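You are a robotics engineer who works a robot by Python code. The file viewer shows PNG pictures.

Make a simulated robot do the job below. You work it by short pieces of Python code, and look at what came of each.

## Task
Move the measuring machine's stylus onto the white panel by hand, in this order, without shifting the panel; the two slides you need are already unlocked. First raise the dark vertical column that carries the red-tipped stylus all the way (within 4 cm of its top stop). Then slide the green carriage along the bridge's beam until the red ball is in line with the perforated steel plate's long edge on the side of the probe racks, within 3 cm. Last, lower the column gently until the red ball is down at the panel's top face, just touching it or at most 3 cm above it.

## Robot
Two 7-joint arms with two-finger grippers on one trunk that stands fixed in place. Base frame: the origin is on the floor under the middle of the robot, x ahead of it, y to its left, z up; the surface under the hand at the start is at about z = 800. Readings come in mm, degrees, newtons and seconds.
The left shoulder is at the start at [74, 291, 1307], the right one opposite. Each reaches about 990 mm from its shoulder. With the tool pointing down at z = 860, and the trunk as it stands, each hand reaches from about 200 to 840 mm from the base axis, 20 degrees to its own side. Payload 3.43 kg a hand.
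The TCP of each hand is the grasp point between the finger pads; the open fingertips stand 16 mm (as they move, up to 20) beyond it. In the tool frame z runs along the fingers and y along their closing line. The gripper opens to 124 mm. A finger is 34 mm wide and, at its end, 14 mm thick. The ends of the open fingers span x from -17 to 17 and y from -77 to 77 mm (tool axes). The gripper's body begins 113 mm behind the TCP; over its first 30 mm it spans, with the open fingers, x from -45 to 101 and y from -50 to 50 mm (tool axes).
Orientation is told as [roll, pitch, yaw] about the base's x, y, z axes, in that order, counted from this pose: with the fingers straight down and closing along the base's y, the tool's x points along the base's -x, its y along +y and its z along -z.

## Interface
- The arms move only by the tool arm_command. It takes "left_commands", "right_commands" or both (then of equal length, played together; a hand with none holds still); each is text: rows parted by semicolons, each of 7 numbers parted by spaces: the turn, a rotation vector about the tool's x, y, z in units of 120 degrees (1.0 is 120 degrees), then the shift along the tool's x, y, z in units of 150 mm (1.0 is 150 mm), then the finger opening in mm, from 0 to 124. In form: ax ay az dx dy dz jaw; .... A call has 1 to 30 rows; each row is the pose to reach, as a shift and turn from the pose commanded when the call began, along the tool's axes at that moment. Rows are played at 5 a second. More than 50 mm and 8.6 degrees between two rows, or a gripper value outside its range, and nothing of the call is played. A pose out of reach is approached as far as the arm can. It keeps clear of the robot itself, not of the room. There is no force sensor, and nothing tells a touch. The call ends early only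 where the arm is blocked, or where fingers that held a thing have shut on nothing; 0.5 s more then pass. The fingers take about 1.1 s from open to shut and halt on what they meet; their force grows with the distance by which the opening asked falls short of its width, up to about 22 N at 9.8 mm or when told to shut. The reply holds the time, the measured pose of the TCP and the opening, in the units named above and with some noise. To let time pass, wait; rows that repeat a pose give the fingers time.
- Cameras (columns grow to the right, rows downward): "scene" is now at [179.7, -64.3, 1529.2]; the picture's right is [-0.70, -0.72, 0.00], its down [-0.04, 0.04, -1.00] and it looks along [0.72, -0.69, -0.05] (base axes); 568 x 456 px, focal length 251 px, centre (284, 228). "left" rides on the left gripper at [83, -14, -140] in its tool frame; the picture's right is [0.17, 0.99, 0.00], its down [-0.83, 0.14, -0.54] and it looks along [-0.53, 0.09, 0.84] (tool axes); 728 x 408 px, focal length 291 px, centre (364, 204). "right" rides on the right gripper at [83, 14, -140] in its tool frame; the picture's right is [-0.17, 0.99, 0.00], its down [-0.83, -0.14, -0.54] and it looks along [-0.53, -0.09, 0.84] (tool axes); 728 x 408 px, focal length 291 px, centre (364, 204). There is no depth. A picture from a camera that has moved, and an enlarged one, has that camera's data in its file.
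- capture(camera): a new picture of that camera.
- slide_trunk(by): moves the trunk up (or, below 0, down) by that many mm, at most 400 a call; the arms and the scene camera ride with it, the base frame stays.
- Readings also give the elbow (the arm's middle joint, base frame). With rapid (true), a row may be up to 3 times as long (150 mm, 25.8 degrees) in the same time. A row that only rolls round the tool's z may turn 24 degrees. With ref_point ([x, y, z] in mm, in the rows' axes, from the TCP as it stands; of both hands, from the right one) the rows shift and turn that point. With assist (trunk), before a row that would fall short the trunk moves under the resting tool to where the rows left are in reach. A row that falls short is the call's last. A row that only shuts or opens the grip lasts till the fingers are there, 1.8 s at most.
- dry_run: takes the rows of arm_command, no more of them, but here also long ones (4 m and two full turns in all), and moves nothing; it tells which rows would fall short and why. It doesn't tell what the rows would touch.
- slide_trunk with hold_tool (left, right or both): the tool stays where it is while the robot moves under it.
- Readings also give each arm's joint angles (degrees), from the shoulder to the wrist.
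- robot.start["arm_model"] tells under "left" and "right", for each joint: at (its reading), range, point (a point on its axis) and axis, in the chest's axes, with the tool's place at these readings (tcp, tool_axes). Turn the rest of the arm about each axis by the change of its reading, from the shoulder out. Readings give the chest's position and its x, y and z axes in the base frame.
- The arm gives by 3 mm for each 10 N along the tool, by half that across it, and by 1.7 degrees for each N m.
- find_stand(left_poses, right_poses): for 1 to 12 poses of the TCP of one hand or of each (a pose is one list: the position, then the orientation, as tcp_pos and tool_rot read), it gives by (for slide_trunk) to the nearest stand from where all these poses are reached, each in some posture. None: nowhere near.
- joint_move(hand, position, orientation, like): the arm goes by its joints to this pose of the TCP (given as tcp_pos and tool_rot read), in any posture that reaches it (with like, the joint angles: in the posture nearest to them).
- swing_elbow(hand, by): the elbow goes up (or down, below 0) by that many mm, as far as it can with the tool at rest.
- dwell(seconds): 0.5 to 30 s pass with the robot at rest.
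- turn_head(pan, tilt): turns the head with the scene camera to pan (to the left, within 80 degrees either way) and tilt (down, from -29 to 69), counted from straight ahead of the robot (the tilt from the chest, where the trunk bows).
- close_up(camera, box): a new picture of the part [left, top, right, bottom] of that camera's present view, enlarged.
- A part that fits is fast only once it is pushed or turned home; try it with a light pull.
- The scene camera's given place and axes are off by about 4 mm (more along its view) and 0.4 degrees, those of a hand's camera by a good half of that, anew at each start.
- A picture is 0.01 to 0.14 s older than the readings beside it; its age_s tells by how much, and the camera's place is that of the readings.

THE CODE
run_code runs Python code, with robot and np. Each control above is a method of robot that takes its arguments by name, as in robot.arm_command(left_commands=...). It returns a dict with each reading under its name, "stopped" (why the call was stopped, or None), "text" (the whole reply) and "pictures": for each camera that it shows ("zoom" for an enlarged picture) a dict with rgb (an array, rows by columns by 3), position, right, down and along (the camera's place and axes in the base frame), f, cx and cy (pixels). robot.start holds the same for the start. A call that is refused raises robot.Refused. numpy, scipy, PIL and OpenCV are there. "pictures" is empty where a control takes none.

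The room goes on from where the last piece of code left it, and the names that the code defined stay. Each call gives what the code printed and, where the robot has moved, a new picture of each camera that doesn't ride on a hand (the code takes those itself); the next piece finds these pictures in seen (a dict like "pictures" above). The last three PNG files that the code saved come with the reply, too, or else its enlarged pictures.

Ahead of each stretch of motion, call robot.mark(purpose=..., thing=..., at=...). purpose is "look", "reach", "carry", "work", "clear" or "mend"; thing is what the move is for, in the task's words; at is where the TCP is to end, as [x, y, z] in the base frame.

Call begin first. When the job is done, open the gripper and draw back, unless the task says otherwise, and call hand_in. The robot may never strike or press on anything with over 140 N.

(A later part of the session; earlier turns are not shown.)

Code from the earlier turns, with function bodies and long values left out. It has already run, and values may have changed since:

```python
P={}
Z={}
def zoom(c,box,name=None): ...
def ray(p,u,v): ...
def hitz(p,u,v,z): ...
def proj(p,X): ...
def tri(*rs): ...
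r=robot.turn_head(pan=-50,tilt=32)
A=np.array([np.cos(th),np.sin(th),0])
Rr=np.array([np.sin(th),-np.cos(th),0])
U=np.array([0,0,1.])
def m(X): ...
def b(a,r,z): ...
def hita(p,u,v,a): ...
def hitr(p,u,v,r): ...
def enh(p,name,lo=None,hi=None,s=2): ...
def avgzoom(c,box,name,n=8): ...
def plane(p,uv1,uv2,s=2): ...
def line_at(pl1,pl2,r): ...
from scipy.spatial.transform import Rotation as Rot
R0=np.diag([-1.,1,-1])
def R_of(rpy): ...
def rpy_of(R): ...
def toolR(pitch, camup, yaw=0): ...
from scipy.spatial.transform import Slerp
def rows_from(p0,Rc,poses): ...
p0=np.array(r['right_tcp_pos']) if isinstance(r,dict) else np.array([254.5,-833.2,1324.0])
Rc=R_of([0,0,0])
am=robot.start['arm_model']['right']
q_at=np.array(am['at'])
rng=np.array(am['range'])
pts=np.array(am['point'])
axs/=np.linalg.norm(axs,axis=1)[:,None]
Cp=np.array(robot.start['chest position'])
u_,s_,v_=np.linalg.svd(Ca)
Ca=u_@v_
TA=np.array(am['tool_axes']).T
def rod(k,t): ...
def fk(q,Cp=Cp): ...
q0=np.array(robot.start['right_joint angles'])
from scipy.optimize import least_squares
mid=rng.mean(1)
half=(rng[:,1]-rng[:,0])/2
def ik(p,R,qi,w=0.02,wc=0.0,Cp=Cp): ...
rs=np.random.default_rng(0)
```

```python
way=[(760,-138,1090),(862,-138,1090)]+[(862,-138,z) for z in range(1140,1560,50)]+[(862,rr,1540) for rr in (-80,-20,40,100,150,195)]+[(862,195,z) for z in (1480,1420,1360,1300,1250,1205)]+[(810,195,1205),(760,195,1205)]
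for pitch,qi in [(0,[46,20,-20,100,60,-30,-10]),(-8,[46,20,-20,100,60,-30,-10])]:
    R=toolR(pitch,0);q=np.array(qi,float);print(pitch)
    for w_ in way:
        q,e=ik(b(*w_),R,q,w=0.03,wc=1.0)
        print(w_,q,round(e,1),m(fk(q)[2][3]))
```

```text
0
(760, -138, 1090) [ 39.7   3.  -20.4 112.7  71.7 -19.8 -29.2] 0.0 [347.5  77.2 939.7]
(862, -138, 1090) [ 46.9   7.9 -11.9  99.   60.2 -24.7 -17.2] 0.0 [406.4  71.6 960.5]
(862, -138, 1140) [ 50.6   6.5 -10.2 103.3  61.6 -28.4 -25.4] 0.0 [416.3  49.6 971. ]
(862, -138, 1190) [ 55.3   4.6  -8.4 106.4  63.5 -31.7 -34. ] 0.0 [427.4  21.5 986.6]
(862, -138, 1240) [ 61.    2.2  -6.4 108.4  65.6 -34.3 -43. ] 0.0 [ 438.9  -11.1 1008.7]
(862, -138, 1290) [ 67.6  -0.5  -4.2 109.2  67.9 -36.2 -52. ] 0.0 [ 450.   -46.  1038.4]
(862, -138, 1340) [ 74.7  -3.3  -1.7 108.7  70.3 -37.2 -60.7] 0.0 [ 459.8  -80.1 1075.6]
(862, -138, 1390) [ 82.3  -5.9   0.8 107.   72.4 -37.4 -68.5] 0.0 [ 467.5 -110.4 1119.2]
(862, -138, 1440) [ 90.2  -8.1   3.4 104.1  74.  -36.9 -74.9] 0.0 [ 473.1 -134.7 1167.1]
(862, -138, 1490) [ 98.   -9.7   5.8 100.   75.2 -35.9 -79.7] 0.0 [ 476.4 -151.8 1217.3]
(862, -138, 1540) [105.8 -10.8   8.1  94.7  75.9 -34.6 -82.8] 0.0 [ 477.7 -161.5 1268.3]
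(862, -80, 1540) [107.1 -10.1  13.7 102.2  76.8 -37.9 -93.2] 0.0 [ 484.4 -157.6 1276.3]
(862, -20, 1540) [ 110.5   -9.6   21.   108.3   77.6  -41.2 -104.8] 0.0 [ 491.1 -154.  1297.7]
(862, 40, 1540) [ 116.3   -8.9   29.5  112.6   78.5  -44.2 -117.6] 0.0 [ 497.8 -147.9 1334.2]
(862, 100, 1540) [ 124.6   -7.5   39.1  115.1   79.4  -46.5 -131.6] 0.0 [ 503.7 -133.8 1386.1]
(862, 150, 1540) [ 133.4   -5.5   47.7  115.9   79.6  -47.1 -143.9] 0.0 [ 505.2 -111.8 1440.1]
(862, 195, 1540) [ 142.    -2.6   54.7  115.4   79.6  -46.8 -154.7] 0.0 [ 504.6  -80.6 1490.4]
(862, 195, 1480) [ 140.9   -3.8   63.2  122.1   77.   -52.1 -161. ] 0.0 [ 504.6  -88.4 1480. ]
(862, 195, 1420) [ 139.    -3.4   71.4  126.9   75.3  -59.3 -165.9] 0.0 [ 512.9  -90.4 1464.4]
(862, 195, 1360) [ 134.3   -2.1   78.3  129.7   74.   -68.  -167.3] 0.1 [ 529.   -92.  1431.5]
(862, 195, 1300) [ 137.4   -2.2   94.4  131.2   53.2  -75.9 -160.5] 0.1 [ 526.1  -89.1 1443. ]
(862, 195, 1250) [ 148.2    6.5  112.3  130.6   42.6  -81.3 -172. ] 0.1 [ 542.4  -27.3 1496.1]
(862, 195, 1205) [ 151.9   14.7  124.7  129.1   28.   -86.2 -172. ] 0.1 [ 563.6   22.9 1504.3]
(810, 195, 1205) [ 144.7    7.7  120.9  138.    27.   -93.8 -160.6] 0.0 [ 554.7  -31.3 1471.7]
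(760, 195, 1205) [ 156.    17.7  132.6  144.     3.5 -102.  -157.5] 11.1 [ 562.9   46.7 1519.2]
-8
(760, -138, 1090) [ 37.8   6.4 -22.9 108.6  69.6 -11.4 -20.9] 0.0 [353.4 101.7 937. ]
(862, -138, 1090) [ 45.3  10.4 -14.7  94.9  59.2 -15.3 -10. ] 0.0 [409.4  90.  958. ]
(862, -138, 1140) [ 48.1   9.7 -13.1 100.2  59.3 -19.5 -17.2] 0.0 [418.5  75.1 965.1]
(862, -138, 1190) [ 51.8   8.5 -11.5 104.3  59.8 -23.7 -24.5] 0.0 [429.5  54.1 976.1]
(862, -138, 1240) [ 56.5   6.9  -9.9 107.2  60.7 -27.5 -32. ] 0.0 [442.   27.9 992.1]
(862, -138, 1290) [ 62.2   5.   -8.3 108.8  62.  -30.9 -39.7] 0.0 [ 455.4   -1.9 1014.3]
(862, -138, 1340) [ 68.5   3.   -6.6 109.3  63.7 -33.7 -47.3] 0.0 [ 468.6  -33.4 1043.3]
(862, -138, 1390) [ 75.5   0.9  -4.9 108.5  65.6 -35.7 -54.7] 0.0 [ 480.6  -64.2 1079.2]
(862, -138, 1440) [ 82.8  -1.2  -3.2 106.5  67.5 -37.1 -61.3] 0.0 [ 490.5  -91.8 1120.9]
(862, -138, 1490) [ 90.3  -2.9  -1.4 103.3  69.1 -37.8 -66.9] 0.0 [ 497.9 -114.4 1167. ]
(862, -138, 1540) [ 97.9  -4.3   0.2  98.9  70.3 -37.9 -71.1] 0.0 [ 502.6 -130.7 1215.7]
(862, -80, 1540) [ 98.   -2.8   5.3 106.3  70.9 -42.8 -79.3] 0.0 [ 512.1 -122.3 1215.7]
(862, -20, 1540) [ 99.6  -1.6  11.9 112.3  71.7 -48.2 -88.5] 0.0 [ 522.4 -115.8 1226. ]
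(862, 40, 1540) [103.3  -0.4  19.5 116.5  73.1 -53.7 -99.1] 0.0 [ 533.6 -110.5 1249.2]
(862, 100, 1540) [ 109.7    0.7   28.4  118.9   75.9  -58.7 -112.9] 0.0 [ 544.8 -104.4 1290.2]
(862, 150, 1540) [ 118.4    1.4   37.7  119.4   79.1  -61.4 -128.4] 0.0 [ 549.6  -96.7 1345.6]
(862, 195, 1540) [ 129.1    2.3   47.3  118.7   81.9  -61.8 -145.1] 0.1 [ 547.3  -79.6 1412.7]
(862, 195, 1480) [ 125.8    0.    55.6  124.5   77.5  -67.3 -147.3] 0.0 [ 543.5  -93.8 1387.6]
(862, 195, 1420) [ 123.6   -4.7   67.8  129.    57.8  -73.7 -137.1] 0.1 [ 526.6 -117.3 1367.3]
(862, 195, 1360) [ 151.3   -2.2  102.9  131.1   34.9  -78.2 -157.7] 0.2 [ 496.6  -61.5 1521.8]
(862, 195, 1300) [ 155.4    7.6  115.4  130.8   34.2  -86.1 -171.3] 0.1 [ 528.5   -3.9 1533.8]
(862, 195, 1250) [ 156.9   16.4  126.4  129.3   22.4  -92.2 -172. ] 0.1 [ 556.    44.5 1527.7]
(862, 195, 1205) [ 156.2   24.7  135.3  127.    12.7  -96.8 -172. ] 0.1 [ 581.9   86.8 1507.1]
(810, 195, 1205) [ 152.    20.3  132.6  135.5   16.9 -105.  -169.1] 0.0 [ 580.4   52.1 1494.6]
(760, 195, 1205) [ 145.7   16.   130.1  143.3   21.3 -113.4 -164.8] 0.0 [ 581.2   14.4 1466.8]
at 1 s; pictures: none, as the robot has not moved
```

```python
def swivel(J):
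    s,e,w=J[1],J[3],J[5];n=(w-s)/np.linalg.norm(w-s);dn=-U+n*(U@n);dn/=np.linalg.norm(dn);out=np.cross(dn,n)
    return np.degrees(np.arctan2((e-s)@out,(e-s)@dn))
print(swivel(fk(q0)[2]))
def iks(p,R,qi,sw):
    def f(q):
        P_,R_,J,_=fk(q)
        return np.r_[P_-p,Rot.from_matrix(R_@R.T).as_rotvec()*300,swivel(J)-sw]
    s=least_squares(f,qi,max_nfev=60);return s.x,np.linalg.norm(s.fun)
way=[(770,-138,1090),(862,-138,1090),(862,-138,1240),(862,-138,1390),(862,-138,1540),(862,30,1540),(862,195,1540),(862,195,1380),(862,195,1205),(780,195,1205)]
for sw in (20,35,50,70):
    R=toolR(0,0);q=np.array([60,30,-50,100,50,-60,30.]);print('sw',sw)
    for w_ in way:
        q,e=iks(b(*w_),R,q,sw)
        print(w_,q,round(e,1),m(fk(q)[2][3]),'marg',round(np.minimum(q-rng[:,0],rng[:,1]-q).min()))
```

```text
174.02337556456317
sw 20
(770, -138, 1090) [ 45.6  14.4 -33.  109.7  85.4 -26.8 -24.6] 0.0 [419.3 104.  960.1] marg -1
(862, -138, 1090) [ 49.5  16.8 -23.4  97.5  69.8 -30.8 -11.8] 0.0 [450.2 102.  976.5] marg 14
(862, -138, 1240) [ 65.1  18.7 -25.6 106.1  83.6 -43.9 -35.6] 0.0 [ 514.8   52.9 1037.2] marg 0
(862, -138, 1390) [ 87.8  19.2 -29.5 102.7 101.3 -54.4 -59.9] 0.0 [ 575.4   -5.3 1155.2] marg -17
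(862, -138, 1540) [111.4  18.2 -33.7  86.9 110.  -64.  -72.8] 0.0 [ 594.2  -36.4 1301. ] marg -26
(862, 30, 1540) [ 117.8   37.2  -26.5  101.4  157.   -72.9 -132. ] 0.0 [ 637.    87.8 1343.3] marg -73
(862, 195, 1540) [ 110.1   62.2    4.1  109.2  228.9  -66.9 -224.9] 0.0 [ 627.   267.8 1319.4] marg -145
(862, 195, 1380) [  55.8   50.    49.2  127.9  263.5  -69.8 -259.2] 0.0 [ 569.9  281.  1118.3] marg -180
(862, 195, 1205) [  21.6   22.3   45.3  129.4  357.8  -51.7 -339.2] 0.0 [371.6 276.8 959.5] marg -274
(780, 195, 1205) [  14.7   14.7   48.9  142.8  355.3  -55.  -337.6] 0.0 [305.7 277.9 945. ] marg -271
sw 35
(770, -138, 1090) [ 52.9  22.7 -47.  107.8  99.  -33.3 -22.7] 0.0 [476.3 115.1 991.2] marg -15
(862, -138, 1090) [ 54.7  25.8 -37.9  95.6  80.4 -38.6  -6.4] 0.0 [ 498.6  125.6 1006.6] marg 4
(862, -138, 1240) [ 71.   27.7 -39.9 104.3  95.4 -51.  -32.4] 0.0 [ 557.9   81.5 1075. ] marg -11
(862, -138, 1390) [ 94.4  27.  -43.6 100.2 114.9 -62.1 -60.3] 0.0 [ 605.2   25.9 1196.3] marg -31
(862, -138, 1540) [118.3  23.9 -48.3  82.5 125.7 -74.1 -77.6] 0.0 [ 608.1   -6.2 1340.3] marg -42
(862, 30, 1540) [ 123.3   43.   -33.   100.4  182.8  -74.4 -154.5] 0.0 [ 638.5  126.4 1369. ] marg -99
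(862, 195, 1540) [ 107.7   72.    -3.6  111.4  245.9  -61.2 -229.6] 0.0 [ 604.4  324.5 1320.6] marg -162
(862, 195, 1380) [  41.2   58.2   50.5  128.6  275.8  -67.1 -255.6] 0.0 [ 545.4  347.4 1136.7] marg -192
(862, 195, 1205) [  11.5   32.1   39.5  129.4  369.6  -51.8 -333.2] 0.0 [374.5 351.3 996.7] marg -286
(780, 195, 1205) [   4.2   24.9   40.   142.9  376.   -55.  -339.8] 0.0 [311.  357.  983.5] marg -292
sw 50
(770, -138, 1090) [ 62.3  28.5 -62.4 105.7 112.8 -40.1 -22.6] 0.0 [ 524.3  112.  1030.8] marg -29
(862, -138, 1090) [ 62.5  33.  -54.4  93.5  90.8 -47.3  -2.1] 0.0 [ 541.7  135.6 1045.9] marg -7
(862, -138, 1240) [ 79.8  34.5 -56.1 102.1 108.2 -58.4 -31.2] 0.0 [ 592.7   96.6 1123.1] marg -24
(862, -138, 1390) [103.5  31.9 -58.6  97.  132.2 -69.6 -66.3] 0.0 [ 623.4   43.6 1247. ] marg -48
(862, -138, 1540) [127.3  25.7 -59.7  75.5 153.5 -82.9 -99.7] 0.0 [ 605.7    7.3 1390.5] marg -69
(862, 30, 1540) [ 128.2   49.6  -40.   102.   208.2  -72.2 -176. ] 0.0 [ 636.   171.2 1385.5] marg -124
(862, 195, 1540) [ 118.7   82.3  -25.4  113.2  260.1  -55.4 -229.8] 0.0 [ 571.8  376.9 1339. ] marg -176
(862, 195, 1380) [ 201.3  113.8 -122.4  129.1  287.2  -64.6 -250.7] 0.0 [ 518.7  406.6 1175.8] marg -203
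(862, 195, 1205) [ 181.1  137.5 -144.6  129.2  381.4  -52.4 -327.3] 0.0 [ 386.4  412.7 1051.3] marg -297
(780, 195, 1205) [ 174.6  143.5 -147.5  143.   396.5  -54.7 -342. ] 0.0 [ 334.7  420.9 1039.4] marg -313
sw 70
(770, -138, 1090) [ 76.4  31.6 -83.5 102.7 132.1 -48.8 -26.4] 0.0 [ 569.5   88.9 1088.4] marg -48
(862, -138, 1090) [ 76.6  38.1 -79.4  90.1 105.5 -59.6   1. ] 0.0 [ 586.   126.7 1105.2] marg -22
(862, -138, 1240) [ 94.8  38.3 -79.6  98.2 129.5 -68.4 -36.6] 0.0 [ 622.1   91.9 1193.9] marg -46
(862, -138, 1390) [116.2  33.7 -73.5  92.4 165.2 -76.4 -91.6] 0.0 [ 629.5   47.9 1314.6] marg -81
(862, -138, 1540) [ 134.2   28.7  -60.4   74.5  201.4  -83.7 -152.2] 0.0 [ 604.5   34.1 1429.4] marg -117
(862, 30, 1540) [ 141.5   58.7  -61.6  105.7  235.8  -65.  -191.3] 0.0 [ 619.3  237.2 1416.1] marg -152
(862, 195, 1540) [-122.6   80.5  201.4  115.1  277.2  -48.1 -226.3] 0.0 [ 516.3  429.8 1386.9] marg -193
(862, 195, 1380) [-204.   106.9  266.3  129.6  301.8  -61.7 -243.1] 0.0 [ 482.   464.  1254.3] marg -218
(862, 195, 1205) [-195.   123.3  213.7  128.9  397.1  -53.9 -319.5] 0.0 [ 414.6  466.  1142.7] marg -313
(780, 195, 1205) [-197.5  126.8  205.1  143.2  423.   -54.  -344.5] 0.0 [ 388.5  470.5 1129.2] marg -339
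at 1 s; pictures: none, as the robot has not moved
```

```python
def jac(q,Cp_):
    P_,R_,J,Ax=fk(q,Cp_)
    return P_,R_,J,np.vstack([np.cross(Ax,P_-J).T,Ax.T*300])
def iksw(p,R,q,sw,Cp_):
    q=q.copy()
    for it in range(30):
        P_,R_,J,Jm=jac(q,Cp_);s0=swivel(J)
        e=np.r_[p-P_,Rot.from_matrix(R@R_.T).as_rotvec()*300,np.radians((sw-s0+180)%360-180)*200]
        if np.linalg.norm(e)<.3: return q,True,J
        _,_,_,Ax=fk(q,Cp_);g=np.zeros(7)
        for i in range(5):
            J2=J.copy();J2[i+1:]+=1e-4*np.cross(Ax[i],J[i+1:]-J[i]);g[i]=np.radians(swivel(J2)-s0)/1e-4*200
        Jf=np.vstack([Jm,g]);dq=np.linalg.solve(Jf.T@Jf+25*np.eye(7),Jf.T@e)
        dq*=min(1,.4/np.abs(dq).max());q+=np.degrees(dq)
    return q,False,J
way=[(780,-138,1090),(862,-138,1090),(862,-138,1240),(862,-138,1390),(862,-138,1540),(862,-30,1540),(862,80,1540),(862,195,1540),(862,-30,1390),(862,80,1390),(862,195,1380),(862,195,1205),(780,195,1205)]
sws=[-50,-40,-30,-20,-10,0,10,20,30,45]
for dz in (0,125):
  for pitch in (0,-15,-30):
    R=toolR(pitch,0);print('dz',dz,'pitch',pitch,'   ',sws)
    for w_ in way:
        row=[]
        for sw in sws:
            q,ok,J=iksw(b(*w_),R,np.array([60,10,0,100,10,-30,0.]),sw,Cp+U*dz)
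            row.append(int(np.minimum(q-rng[:,0],rng[:,1]-q).min()) if ok else -99)
        print('   ',w_,row)
```

```text
dz 0 pitch 0     [-50, -40, -30, -20, -10, 0, 10, 20, 30, 45]
    (780, -138, 1090) [-15, -7, 0, 8, 16, 18, 9, 0, -8, -22]
    (862, -138, 1090) [-9, -2, 3, 11, 18, 25, 21, 14, 7, -3]
    (862, -138, 1240) [-9, -2, 4, 12, 19, 15, 8, 0, -7, -19]
    (862, -138, 1390) [-6, 0, 7, 14, 6, -1, -9, -17, -26, -41]
    (862, -138, 1540) [-2, 4, 9, 2, -4, -10, -18, -26, -35, -58]
    (862, -30, 1540) [8, 4, -3, -11, -19, -28, -38, -51, -67, -94]
    (862, 80, 1540) [-7, -16, -25, -36, -48, -61, -77, 18, 17, 14]
    (862, 195, 1540) [-3, 12, 16, 18, 18, 17, 15, 6, -8, -24]
    (862, -30, 1390) [1, 8, 15, 6, -1, -10, -19, -29, -40, -59]
    (862, 80, 1390) [15, 7, 0, -9, -18, -28, -40, -54, -71, -99]
    (862, 195, 1380) [10, 13, 13, 13, 8, -9, -21, -30, -37, -47]
    (862, 195, 1205) [15, 15, 15, 14, 14, 14, 14, 14, 14, 14]
    (780, 195, 1205) [-11, 0, 0, 0, 0, 1, 1, 1, 1, 1]
dz 0 pitch -15     [-50, -40, -30, -20, -10, 0, 10, 20, 30, 45]
    (780, -138, 1090) [-13, -6, 0, 8, 16, 23, 18, 9, 0, -12]
    (862, -138, 1090) [-7, -1, 4, 11, 18, 25, 27, 19, 11, 0]
    (862, -138, 1240) [-9, -3, 3, 11, 19, 26, 24, 16, 8, -3]
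    (862, -138, 1390) [-8, -2, 5, 13, 20, 24, 16, 8, 1, -10]
    (862, -138, 1540) [-5, 1, 8, 15, 21, 15, 8, 2, -3, -13]
    (862, -30, 1540) [3, 10, 17, 25, 18, 11, 5, -1, -7, -18]
    (862, 80, 1540) [17, 22, 22, 22, 20, 17, 15, 15, 18, 21]
    (862, 195, 1540) [21, 20, 20, 20, 21, 21, 21, 21, 21, 21]
    (862, -30, 1390) [-2, 3, 11, 19, 22, 22, 22, 13, 5, -7]
    (862, 80, 1390) [7, 12, 14, 14, 14, 14, 15, 15, 15, 16]
    (862, 195, 1380) [14, 14, 14, 13, 13, 13, 13, 13, 13, 13]
    (862, 195, 1205) [15, 16, 17, 20, 20, 20, 19, 20, 20, 20]
    (780, 195, 1205) [7, 7, 7, 7, 7, 7, 7, 7, 7, 7]
dz 0 pitch -30     [-50, -40, -30, -20, -10, 0, 10, 20, 30, 45]
    (780, -138, 1090) [-9, -3, 2, 9, 17, 24, 21, 11, 2, -10]
    (862, -138, 1090) [-1, 2, 7, 13, 19, 26, 27, 17, 8, -2]
    (862, -138, 1240) [-6, -1, 5, 12, 19, 26, 34, 24, 15, 2]
    (862, -138, 1390) [-7, -1, 5, 13, 20, 28, 33, 24, 16, 4]
    (862, -138, 1540) [-5, 1, 8, 15, 23, 30, 30, 23, 16, 7]
    (862, -30, 1540) [2, 8, 15, 23, 28, 28, 29, 29, 23, 13]
    (862, 80, 1540) [13, 19, 21, 21, 21, 21, 21, 22, 22, 22]
    (862, 195, 1540) [21, 21, 21, 21, 20, 20, 20, 20, 20, 20]
    (862, -30, 1390) [-1, 3, 10, 17, 25, 26, 26, 27, 24, 11]
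    (862, 80, 1390) [7, 11, 17, 19, 19, 19, 19, 19, 20, 20]
    (862, 195, 1380) [19, 19, 19, 18, 18, 18, 18, 18, 18, 19]
    (862, 195, 1205) [16, 16, 17, 19, 23, 27, 29, 29, 29, 30]
    (780, 195, 1205) [9, 8, 8, 10, 13, 16, 16, 16, 16, 17]
dz 125 pitch 0     [-50, -40, -30, -20, -10, 0, 10, 20, 30, 45]
    (780, -138, 1090) [-11, -4, 2, 9, 16, 23, 15, 7, 0, -11]
    (862, -138, 1090) [-5, 0, 5, 12, 18, 25, 26, 19, 13, 4]
    (862, -138, 1240) [-9, -3, 3, 11, 18, 26, 19, 12, 5, -5]
    (862, -138, 1390) [-9, -2, 4, 12, 20, 13, 5, -2, -10, -23]
    (862, -138, 1540) [-6, 0, 7, 11, 3, -3, -11, -19, -28, -45]
    (862, -30, 1540) [2, 9, 10, 2, -6, -15, -24, -34, -46, -66]
    (862, 80, 1540) [7, 0, -9, -18, -28, -40, -53, -68, -85, 16]
    (862, 195, 1540) [8, 15, 15, 14, 15, 16, 1, -12, -23, -36]
    (862, -30, 1390) [-4, 2, 9, 17, 21, 17, 9, 1, -7, -21]
    (862, 80, 1390) [3, 9, 13, 13, 13, 14, 14, 14, 14, 6]
    (862, 195, 1380) [13, 13, 13, 13, 13, 12, 12, 12, 12, 12]
    (862, 195, 1205) [12, 12, 13, 15, 19, 23, 24, 24, 24, 24]
    (780, 195, 1205) [6, 5, 5, 6, 9, 12, 11, 11, 12, 12]
dz 125 pitch -15     [-50, -40, -30, -20, -10, 0, 10, 20, 30, 45]
    (780, -138, 1090) [-8, -2, 3, 10, 17, 23, 15, 7, 0, -11]
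    (862, -138, 1090) [-1, 2, 7, 13, 19, 25, 23, 15, 8, 0]
    (862, -138, 1240) [-7, -2, 4, 11, 18, 25, 27, 19, 11, 0]
    (862, -138, 1390) [-9, -3, 3, 11, 19, 27, 23, 15, 7, -4]
    (862, -138, 1540) [-8, -1, 5, 13, 21, 22, 15, 7, 0, -11]
    (862, -30, 1540) [-1, 4, 12, 20, 22, 23, 19, 11, 3, -9]
    (862, 80, 1540) [8, 14, 14, 15, 15, 15, 15, 15, 16, 15]
    (862, 195, 1540) [14, 14, 14, 14, 14, 14, 14, 14, 14, 14]
    (862, -30, 1390) [-5, 0, 6, 14, 22, 24, 24, 25, 16, 3]
    (862, 80, 1390) [2, 6, 11, 17, 17, 17, 17, 17, 18, 18]
    (862, 195, 1380) [18, 17, 17, 17, 16, 16, 16, 16, 16, 17]
    (862, 195, 1205) [12, 12, 12, 14, 17, 22, 27, 32, 32, 33]
    (780, 195, 1205) [5, 3, 3, 5, 8, 12, 17, 20, 21, 21]
dz 125 pitch -30     [-50, -40, -30, -20, -10, 0, 10, 20, 30, 45]
    (780, -138, 1090) [-2, 1, 6, 13, 19, 15, 4, -3, -10, -19]
    (862, -138, 1090) [8, 8, 12, 17, 24, -99, -99, -1, -1, -1]
    (862, -138, 1240) [-3, 1, 6, 12, 19, 26, 29, 19, 10, 0]
    (862, -138, 1390) [-6, -1, 5, 12, 19, 27, 34, 24, 15, 3]
    (862, -138, 1540) [-7, 0, 6, 13, 21, 29, 33, 24, 16, 4]
    (862, -30, 1540) [-1, 4, 11, 18, 25, 25, 26, 26, 24, 11]
    (862, 80, 1540) [8, 13, 18, 18, 18, 18, 19, 19, 19, 20]
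    (862, 195, 1540) [19, 18, 18, 18, 18, 18, 17, 18, 18, 18]
    (862, -30, 1390) [-3, 1, 7, 13, 21, 29, 32, 32, 25, 11]
    (862, 80, 1390) [4, 7, 11, 16, 22, 25, 25, 25, 26, 25]
    (862, 195, 1380) [17, 17, 19, 22, 25, 24, 24, 24, 25, 25]
    (862, 195, 1205) [16, 15, 15, 17, 19, 23, 28, 34, 41, 35]
    (780, 195, 1205) [8, 6, 6, 7, 10, 14, 19, 25, 32, 34]
at 1 s; pictures: none, as the robot has not moved
```

```python
RG=toolR(-20,0);print(rpy_of(RG))
for pre in [(770,-138,1090),(745,-135,1100)]:
    qg,ok,J=iksw(b(*pre),RG,np.array([60,10,0,100,10,-30,0.]),3,Cp);print(pre,qg,ok)
    pa,pb=fk(q0)[0],b(*pre);dl=(pb-pa)/np.linalg.norm(pb-pa)
    for t in np.linspace(0,1,13):
        P_,R_,J,_=fk(q0+(qg-q0)*t)
        print(round(t,2),'tcp',m(P_),'tips',m(P_+R_@[0,77,20]),m(P_+R_@[0,-77,20]),'cam',m(P_+R_@[105,14,-130]),'wr',m(J[5]),'el',m(J[3]),round(np.linalg.norm(np.cross(P_-pa,dl))))
```

```text
[180. -70. 135.]
(770, -138, 1090) [ 35.    2.9 -15.  100.7  57.3   6.2 -13.2] True
0.0 tcp [ 769.4  409.9 1324. ] tips [ 715.   355.3 1304. ] [ 823.7  464.4 1304. ] cam [ 685.1  474.1 1454. ] wr [ 769.3  409.9 1568.9] el [ 490.5  286.8 1585.8] 0
0.08 tcp [ 788.   408.7 1203.9] tips [ 719.   370.5 1193.1] [ 854.1  442.2 1175. ] cam [ 735.1  509.1 1327.3] wr [ 805.5  436.7 1446.6] el [ 516.6  333.2 1531.4] 112
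0.17 tcp [ 798.2  372.3 1086.8] tips [ 721.4  352.8 1079.7] [ 870.7  381.6 1055.5] cam [ 775.3  502.6 1189.9] wr [ 824.2  435.2 1322.1] el [ 535.4  369.7 1467.5] 205
0.25 tcp [799.5 302.3 985.2] tips [720.8 298.9 974.2] [873.8 288.6 960.3] cam [ 802.2  453.3 1058. ] wr [ 826.5  406.6 1205.2] el [ 546.5  394.6 1396.9] 271
0.33 tcp [793.2 205.4 911.2] tips [716.8 211.2 889.7] [866.1 175.2 901.2] cam [815.  367.6 948. ] wr [ 814.5  355.2 1103.8] el [ 549.7  406.6 1322.3] 300
0.42 tcp [782.3  94.2 873.5] tips [711.   99.2 838.7] [852.2  57.6 883.7] cam [815.9 258.5 872.3] wr [ 791.3  287.3 1023.9] el [ 545.   405.2 1247. ] 291
0.5 tcp [771.1 -15.8 874.7] tips [706.5 -21.5 828.6] [837.4 -47.1 905.5] cam [808.5 142.9 835.8] wr [760.2 210.3 968.3] el [ 532.5  390.5 1173.9] 246
0.58 tcp [ 763.5 -108.9  909.7] tips [ 707.4 -132.6  858.5] [ 826.1 -124.4  956.3] cam [796.8  37.5 835. ] wr [724.4 131.3 936.9] el [ 512.7  363.2 1106.2] 177
0.67 tcp [ 762.2 -172.8  966.1] tips [ 716.6 -217.3  918.4] [ 820.2 -165.9 1020.2] cam [783.3 -45.5 859.1] wr [686.7  56.9 927. ] el [ 486.1  324.5 1046.7] 101
0.75 tcp [ 767.  -201.8 1027.3] tips [ 734.5 -264.6  990.9] [ 818.8 -170.6 1079. ] cam [ 768.5 -100.7  893.6] wr [648.8  -8.6 934. ] el [453.4 276.5 997.7] 33
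0.83 tcp [ 774.4 -198.3 1076. ] tips [ 757.8 -273.3 1055.3] [ 817.7 -145.5 1116.9] cam [ 749.8 -130.7  924.6] wr [611.8 -62.8 952.7] el [415.5 221.2 961.4] 12
0.92 tcp [ 778.2 -172.2 1098.9] tips [ 779.1 -251.6 1094. ] [ 810.2 -103.6 1123.5] cam [ 723.1 -144.1  943. ] wr [ 575.7 -105.5  978.1] el [373.5 161.5 939.1] 23
1.0 tcp [ 770. -138. 1090.] tips [ 788.8 -215.  1096.9] [ 788.8  -61.  1096.9] cam [ 683.7 -152.   946.9] wr [ 539.8 -138.  1006.3] el [328.3 100.1 931.6] 0
(745, -135, 1100) [ 33.1   2.8 -17.7 105.4  59.5   5.8 -16.3] True
0.0 tcp [ 769.4  409.9 1324. ] tips [ 715.   355.3 1304. ] [ 823.7  464.4 1304. ] cam [ 685.1  474.1 1454. ] wr [ 769.3  409.9 1568.9] el [ 490.5  286.8 1585.8] 0
0.08 tcp [ 785.9  409.1 1201.1] tips [ 716.5  371.5 1190.7] [ 852.   442.3 1171.9] cam [ 734.7  509.7 1325.2] wr [ 805.4  436.5 1443.7] el [ 517.1  332.9 1531.1] 115
0.17 tcp [ 792.8  372.6 1081.3] tips [ 715.6  354.4 1075. ] [ 865.1  380.7 1049.1] cam [ 773.4  502.9 1185. ] wr [ 822.7  434.1 1316.5] el [ 536.   369.4 1467. ] 212
0.25 tcp [789.7 301.4 977.2] tips [710.8 300.2 967.2] [863.3 285.8 951.3] cam [ 797.4  452.1 1050.4] wr [ 822.3  404.4 1197.1] el [ 547.   394.4 1396.1] 281
0.33 tcp [778.2 202.8 901.6] tips [701.8 211.3 880.9] [849.8 169.9 890.9] cam [806.2 364.  938.4] wr [ 806.8  351.5 1094.2] el [ 549.6  406.8 1321.3] 313
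0.42 tcp [761.8  89.1 863.8] tips [690.6  97.1 829.3] [830.2  49.6 873.9] cam [802.3 251.8 862.2] wr [ 779.5  282.  1013.8] el [ 544.   406.  1245.7] 304
0.5 tcp [745.6 -23.3 866.6] tips [681.1 -26.4 820.2] [810.4 -57.3 897.9] cam [790.1 133.5 827.2] wr [744.1 203.5 959.2] el [ 530.4  392.1 1172.4] 258
0.58 tcp [ 734.3 -118.1  904.8] tips [ 678.  -139.9  853. ] [ 795.5 -135.8  952.4] cam [774.4  26.4 829.7] wr [704.5 123.7 930. ] el [ 509.2  365.8 1104.5] 187
0.67 tcp [ 731.  -182.4  965.5] tips [ 685.  -225.7  917.2] [ 788.  -176.9 1020.7] cam [758.3 -56.6 858. ] wr [663.6  49.3 923.2] el [ 481.   328.2 1044.7] 107
0.75 tcp [ 735.6 -210.1 1031.1] tips [ 702.7 -272.5  994.4] [ 786.9 -179.6 1083.8] cam [ 742.2 -109.9  896.8] wr [623.7 -15.1 934. ] el [446.6 281.3 995.5] 36
0.83 tcp [ 744.5 -203.7 1083.5] tips [ 727.5 -278.6 1062.8] [ 787.5 -151.1 1124.9] cam [ 723.5 -136.5  931.3] wr [585.7 -67.1 956.6] el [407.2 227.1 958.9] 11
0.92 tcp [ 750.6 -173.5 1108.5] tips [ 751.4 -252.9 1103.7] [ 782.6 -105.  1133.3] cam [ 697.3 -145.5  951.9] wr [ 549.7 -106.5  985.4] el [363.7 168.3 936.3] 24
1.0 tcp [ 744.9 -135.  1100. ] tips [ 763.7 -212.  1106.9] [ 763.7  -58.  1106.9] cam [ 658.7 -149.   956.9] wr [ 514.8 -135.  1016.3] el [317.4 107.7 928.7] 0
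at 1 s; pictures: none, as the robot has not moved
```

```python
p=P['right']
for uv in [(180,110),(150,185),(145,0),(65,0)]: print('rack',m(hitz(p,*uv,1000)),m(hitz(p,*uv,1120)))
print('pendant',m(hitz(p,363,88,850)),m(hitz(p,345,0,850)))
print('view corners',[m(hitz(p,*uv,790)) for uv in [(200,0),(364,0),(590,0)]])
def handpts(P_,R_): return np.array([m(P_+R_@np.array(v)) for v in [(0,77,20),(0,-77,20),(110,14,-130),(101,50,-113),(101,-50,-113),(-45,0,-113)]])
res=[]
for via in [(a_,r_,z_) for a_ in (740,780) for r_ in (330,250,170,100) for z_ in (1200,1260,1320,1380)]:
  for pitch,yaw in [(-20,0),(0,0),(20,0),(0,15),(20,15),(0,-15)]:
    for sw in (15,35,55):
        q1,ok,J=iksw(b(*via),toolR(pitch,0,yaw),np.array([30,20,10,120,0,-30,0.]),sw,Cp)
        if not ok or np.minimum(q1-rng[:,0],rng[:,1]-q1).min()<6: continue
        T=[fk(q0+(q1-q0)*t) for t in np.linspace(0,1,11)]
        tc=np.array([m(t[0]) for t in T]);hp=np.vstack([handpts(t[0],t[1]) for t in T])
        L=np.linalg.norm(np.diff(tc,axis=0),axis=1).sum()
        res.append((min(tc[0,2],tc[-1,2])-tc[:,2].min(),L+np.linalg.norm(np.array(via)-[770,-138,1090]),hp[:,2].min(),hp[:,0].max(),via,pitch,yaw,sw,q1))
good=[x for x in res if x[0]<45]
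print(len(res),len(good))
for x in sorted(good,key=lambda x:x[1])[:15]: print(np.array(x[:4]),*x[4:])
print()
for x in sorted(res,key=lambda x:x[0])[:10]: print(np.array(x[:4]),*x[4:])
```

```text
rack [ 967.6  621.5 1000. ] [ 898.7  579.2 1120. ]
rack [1134.4  625.3 1000. ] [1022.3  581.9 1120. ]
rack [ 851.3  701.4 1000. ] [ 812.5  638.4 1120. ]
rack [ 911.8  786.3 1000. ] [ 857.3  701.2 1120. ]
pendant [798.7 390.8 850. ] [699.5 499.3 850. ]
view corners [array([858.8, 727. , 790. ]), array([678.4, 474. , 790. ]), array([429.8, 125.1, 790. ])]
80 0

[ 125.3 1404.  1032.8  863.4] (740, 330, 1200) 0 15 15 [ 15.4  19.8 100.7 130.9 -74.2 -14.2  61.6]
[ 129.9 1397.5 1035.7  895.2] (780, 330, 1200) 0 15 15 [ 17.1  22.8  95.  125.2 -70.2 -17.8  57.3]
[ 167.1 1342.2 1000.2  878.1] (780, 250, 1200) 0 15 15 [ 19.8  18.7  84.1 134.3 -64.8 -27.3  58.7]
[ 168.  1385.4 1055.8  889.8] (780, 330, 1260) 0 15 15 [ 17.3  32.1  97.7 127.4 -77.1 -20.3  69. ]
[ 172.7 1520.9 1002.9  908.8] (780, 330, 1200) 0 0 15 [ 17.9  16.5  85.6 134.2 -53.6 -37.   52. ]
[ 188.2 1637.2  978.4  874.5] (740, 330, 1200) -20 0 15 [ 14.    0.6  79.2 131.6 -26.4  -9.   30.1]
[ 188.2 1621.7  985.8  903. ] (780, 330, 1200) -20 0 15 [ 15.2   5.7  74.7 126.4 -22.5 -10.2  27.4]
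[ 189.  1454.3  974.7  892.8] (780, 330, 1200) 0 15 35 [ -1.3  22.7  86.7 126.2 -48.8 -14.2  60.8]
[ 189.3 1467.4  971.2  862.6] (740, 330, 1200) 0 15 35 [ -2.8  18.   91.4 131.6 -51.9 -11.8  63.7]
[ 195.7 1304.1 1030.2  872.9] (780, 250, 1260) 0 15 15 [ 23.1  29.8  87.  136.8 -76.8 -30.4  74.3]
at 1 s; pictures: none, as the robot has not moved
```

```python
from scipy.optimize import minimize
pre=(765,-138,1095)
qg,ok,J=iksw(b(*pre),RG,np.array([60,10,0,100,10,-30,0.]),5,Cp);print(qg)
def boxd(X,lo,hi): return np.linalg.norm(np.maximum(0,np.maximum(np.array(lo)-X,X-np.array(hi))),axis=-1)
obst={'panel':((770,-70,780),(1400,290,990)),'col':((837,-165,880),(888,-111,1600)),'beam':((815,-500,1598),(1000,1000,2300)),'rack':((780,560,780),(1500,900,1150)),'table':((420,-560,0),(2200,900,860))}
def seg(qa,qb,n=9):
    T=[fk(qa+(qb-qa)*t) for t in np.linspace(0,1,n)]
    tc=np.array([m(t[0]) for t in T]);hp=np.array([np.vstack([handpts(t[0],t[1]),m(t[2][5]),m(t[2][4])]) for t in T]);Rs=Rot.from_matrix([t[1] for t in T])
    return tc,hp,(Rs[1:]*Rs[:-1].inv()).magnitude().sum()
def cost(q1):
    c=0
    for k,(qa,qb) in enumerate(((q0,q1),(q1,qg))):
        tc,hp,ang=seg(qa,qb)
        c+=np.linalg.norm(np.diff(tc,axis=0),axis=1).sum()+100*ang+1.0*np.linalg.norm(qb-qa)
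        c+=.2*max(0,min(tc[0,2],tc[-1,2])-tc[:,2].min()-5)**2
        for nm,(lo,hi) in obst.items():
            d=boxd(hp[:-1] if k else hp,lo,hi).min(1);c+=.1*(np.maximum(0,(65 if nm=='col' else 100)-d)**2).sum()
    c+=(np.maximum(0,15-np.minimum(q1-rng[:,0],rng[:,1]-q1))**2).sum()
    return c
best=[]
for f_ in (.35,.55,.75):
    qi=q0+(qg-q0)*f_+np.array([0,0,45,25,0,0,0])
    s=minimize(cost,qi,method='L-BFGS-B',options=dict(maxiter=40,eps=1e-2));best.append((s.fun,s.x));print(s.fun,s.x)
q1=min(best,key=lambda x:x[0])[1]
for qa,qb in ((q0,q1),(q1,qg)):
    tc,hp,ang=seg(qa,qb);print(np.degrees(ang))
    for i,t in enumerate(np.linspace(0,1,9)):
        F=fk(qa+(qb-qa)*t)
        print(tc[i],'dir',m(F[1][:,2]),'el',m(F[2][3]),{nm:int(boxd(hp[i],*o).min()) for nm,o in obst.items()})
```

```text
[ 35.2   4.3 -17.4 101.8  59.8   4.9 -13.4]
2142.4139814961445 [ 75.  132.7 -78.7 105.9  -2.   78.3  66.3]
2280.4363156375557 [ 99.7 133.1 -73.4 101.1 -13.1 100.8  33.5]
2278.768202235842 [ 97.3 133.9 -71.1 101.6 -19.8 100.2  29.1]
84.90350530940826
[ 769.4  409.9 1324. ] dir [-0.  0. -1.] el [ 490.5  286.8 1585.8] {'panel': 325, 'col': 451, 'beam': 52, 'rack': 181, 'table': 444}
[ 757.   417.2 1302.7] dir [ 0.  -0.1 -1. ] el [ 468.4  318.1 1586.6] {'panel': 315, 'col': 492, 'beam': 77, 'rack': 159, 'table': 417}
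[ 743.2  414.  1278.5] dir [ 0.  -0.2 -1. ] el [ 446.8  348.7 1582.3] {'panel': 303, 'col': 503, 'beam': 106, 'rack': 147, 'table': 389}
[ 727.8  400.1 1254.1] dir [-0.  -0.4 -0.9] el [ 426.2  378.  1573.2] {'panel': 269, 'col': 502, 'beam': 139, 'rack': 151, 'table': 361}
[ 710.6  376.  1232.3] dir [-0.  -0.5 -0.9] el [ 406.8  405.7 1559.6] {'panel': 232, 'col': 494, 'beam': 174, 'rack': 142, 'table': 339}
[ 691.2  343.4 1215.9] dir [-0.1 -0.6 -0.8] el [ 389.3  431.2 1541.9] {'panel': 201, 'col': 461, 'beam': 211, 'rack': 122, 'table': 324}
[ 668.9  304.4 1206.9] dir [-0.1 -0.7 -0.7] el [ 373.8  454.3 1520.6] {'panel': 191, 'col': 414, 'beam': 248, 'rack': 133, 'table': 319}
[ 643.   262.1 1206.9] dir [-0.2 -0.8 -0.6] el [ 360.8  474.6 1496.3] {'panel': 203, 'col': 368, 'beam': 284, 'rack': 173, 'table': 322}
[ 613.   219.9 1216.3] dir [-0.2 -0.9 -0.4] el [ 350.4  491.9 1469.5] {'panel': 205, 'col': 332, 'beam': 312, 'rack': 227, 'table': 312}
188.13096873074574
[ 613.   219.9 1216.3] dir [-0.2 -0.9 -0.4] el [ 350.4  491.9 1469.5] {'panel': 205, 'col': 332, 'beam': 312, 'rack': 227, 'table': 312}
[ 651.    99.6 1189.3] dir [-0.3 -0.9 -0.3] el [ 445.6  472.1 1419.9] {'panel': 146, 'col': 204, 'beam': 332, 'rack': 273, 'table': 261}
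[ 657.3  -23.1 1182.6] dir [-0.4 -0.9 -0.1] el [ 518.7  435.7 1349.6] {'panel': 109, 'col': 136, 'beam': 383, 'rack': 318, 'table': 227}
[ 647.7 -127.2 1201.2] dir [-0.4 -0.9  0.1] el [ 562.6  387.5 1265. ] {'panel': 103, 'col': 65, 'beam': 359, 'rack': 400, 'table': 221}
[ 644.1 -197.  1237. ] dir [-0.3 -0.9  0.4] el [ 573.9  332.1 1174.5] {'panel': 144, 'col': 58, 'beam': 320, 'rack': 489, 'table': 239}
[ 663.3 -225.9 1268.2] dir [-0.  -0.7  0.7] el [ 552.1  273.5 1087.4] {'panel': 148, 'col': 61, 'beam': 291, 'rack': 572, 'table': 199}
[ 705.5 -217.5 1266.2] dir [ 0.3 -0.5  0.8] el [ 500.5  214.9 1013.1] {'panel': 167, 'col': 62, 'beam': 299, 'rack': 645, 'table': 166}
[ 750.5 -183.  1209.3] dir [ 0.7 -0.2  0.7] el [425.2 158.3 959.3] {'panel': 89, 'col': 52, 'beam': 369, 'rack': 678, 'table': 143}
[ 765. -138. 1095.] dir [0.9 0.  0.3] el [334.7 105.  932.2] {'panel': 78, 'col': 73, 'beam': 497, 'rack': 620, 'table': 87}
at 1 s; pictures: none, as the robot has not moved
```

```python
import time
t0=time.time();cand=[]
for k in range(2500):
    q=np.array([rs.uniform(-40,90),rs.uniform(30,110),rs.uniform(-60,80),rs.uniform(70,130),rs.uniform(-65,40),rs.uniform(-60,40),rs.uniform(0,100)])
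    X=m(fk(q)[0])
    if 1100<X[2]<1400 and 650<X[0]<950 and -100<X[1]<450: cand.append((cost(q),q))
cand.sort(key=lambda x:x[0]);print(len(cand),time.time()-t0)
best=[]
for c_,qi in cand[:4]:
    s=minimize(cost,qi,method='L-BFGS-B',options=dict(maxiter=60,eps=1e-2));best.append((s.fun,s.x));print(c_,s.fun,s.x)
q1=min(best,key=lambda x:x[0])[1]
def show(qs):
  for qa,qb in zip(qs[:-1],qs[1:]):
    tc,hp,ang=seg(qa,qb);print(np.degrees(ang))
    for i,t in enumerate(np.linspace(0,1,9)):
        F=fk(qa+(qb-qa)*t)
        print(tc[i],'dir',m(F[1][:,2]),'el',m(F[2][3]),{nm:int(boxd(hp[i],*o).min()) for nm,o in obst.items()})
show([q0,q1,qg])
```

```text
152 0.7923619747161865
4035.000488428418 2142.550662137732 [ 75.1 132.6 -79.6 105.3  -0.3  79.3  67.2]
4090.949896707344 2142.4384074948243 [ 74.7 132.7 -77.8 106.2  -3.4  78.   64.5]
4427.052579468393 2142.4029601365887 [ 75.  132.7 -78.4 106.   -2.5  78.3  66.2]
4600.553612140188 2142.40412961086 [ 74.9 132.7 -78.4 105.9  -2.5  78.5  65.9]
84.73522369173426
[ 769.4  409.9 1324. ] dir [-0.  0. -1.] el [ 490.5  286.8 1585.8] {'panel': 325, 'col': 451, 'beam': 52, 'rack': 181, 'table': 444}
[ 757.   417.  1302.8] dir [ 0.  -0.1 -1. ] el [ 468.5  318.1 1586.6] {'panel': 315, 'col': 492, 'beam': 77, 'rack': 159, 'table': 417}
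[ 743.1  413.6 1278.6] dir [ 0.  -0.2 -1. ] el [ 446.9  348.6 1582.4] {'panel': 303, 'col': 503, 'beam': 106, 'rack': 147, 'table': 389}
[ 727.7  399.6 1254.3] dir [-0.  -0.4 -0.9] el [ 426.2  377.8 1573.3] {'panel': 269, 'col': 502, 'beam': 138, 'rack': 151, 'table': 362}
[ 710.5  375.5 1232.6] dir [-0.  -0.5 -0.9] el [ 406.9  405.4 1559.8] {'panel': 232, 'col': 494, 'beam': 173, 'rack': 143, 'table': 339}
[ 691.   342.9 1216.3] dir [-0.1 -0.6 -0.8] el [ 389.3  430.9 1542.2] {'panel': 201, 'col': 461, 'beam': 210, 'rack': 123, 'table': 324}
[ 668.7  303.9 1207.4] dir [-0.1 -0.7 -0.7] el [ 373.8  454.  1521. ] {'panel': 191, 'col': 414, 'beam': 248, 'rack': 134, 'table': 319}
[ 642.8  261.7 1207.4] dir [-0.2 -0.8 -0.6] el [ 360.8  474.3 1496.7] {'panel': 203, 'col': 368, 'beam': 284, 'rack': 173, 'table': 323}
[ 612.8  219.5 1216.7] dir [-0.2 -0.9 -0.4] el [ 350.3  491.7 1470. ] {'panel': 206, 'col': 332, 'beam': 311, 'rack': 228, 'table': 312}
188.36856851169438
[ 612.8  219.5 1216.7] dir [-0.2 -0.9 -0.4] el [ 350.3  491.7 1470. ] {'panel': 206, 'col': 332, 'beam': 311, 'rack': 228, 'table': 312}
[ 650.7   99.4 1189.5] dir [-0.3 -0.9 -0.3] el [ 445.6  472.  1420.4] {'panel': 147, 'col': 204, 'beam': 331, 'rack': 274, 'table': 262}
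[ 657.1  -23.3 1182.6] dir [-0.4 -0.9 -0.1] el [ 518.6  435.8 1350. ] {'panel': 109, 'col': 136, 'beam': 382, 'rack': 318, 'table': 227}
[ 647.5 -127.5 1201.1] dir [-0.4 -0.9  0.1] el [ 562.6  387.6 1265.2] {'panel': 103, 'col': 65, 'beam': 359, 'rack': 400, 'table': 221}
[ 644.1 -197.2 1237. ] dir [-0.3 -0.9  0.4] el [ 573.8  332.3 1174.6] {'panel': 144, 'col': 58, 'beam': 320, 'rack': 489, 'table': 239}
[ 663.3 -226.1 1268.3] dir [-0.  -0.7  0.7] el [ 552.1  273.7 1087.5] {'panel': 148, 'col': 61, 'beam': 291, 'rack': 571, 'table': 200}
[ 705.5 -217.6 1266.3] dir [ 0.3 -0.5  0.8] el [ 500.5  215.  1013.1] {'panel': 167, 'col': 62, 'beam': 298, 'rack': 645, 'table': 166}
[ 750.6 -183.  1209.4] dir [ 0.7 -0.2  0.7] el [425.2 158.4 959.4] {'panel': 89, 'col': 52, 'beam': 369, 'rack': 678, 'table': 143}
[ 765. -138. 1095.] dir [0.9 0.  0.3] el [334.7 105.  932.2] {'panel': 78, 'col': 73, 'beam': 497, 'rack': 620, 'table': 87}
at 1 s; pictures: none, as the robot has not moved
```

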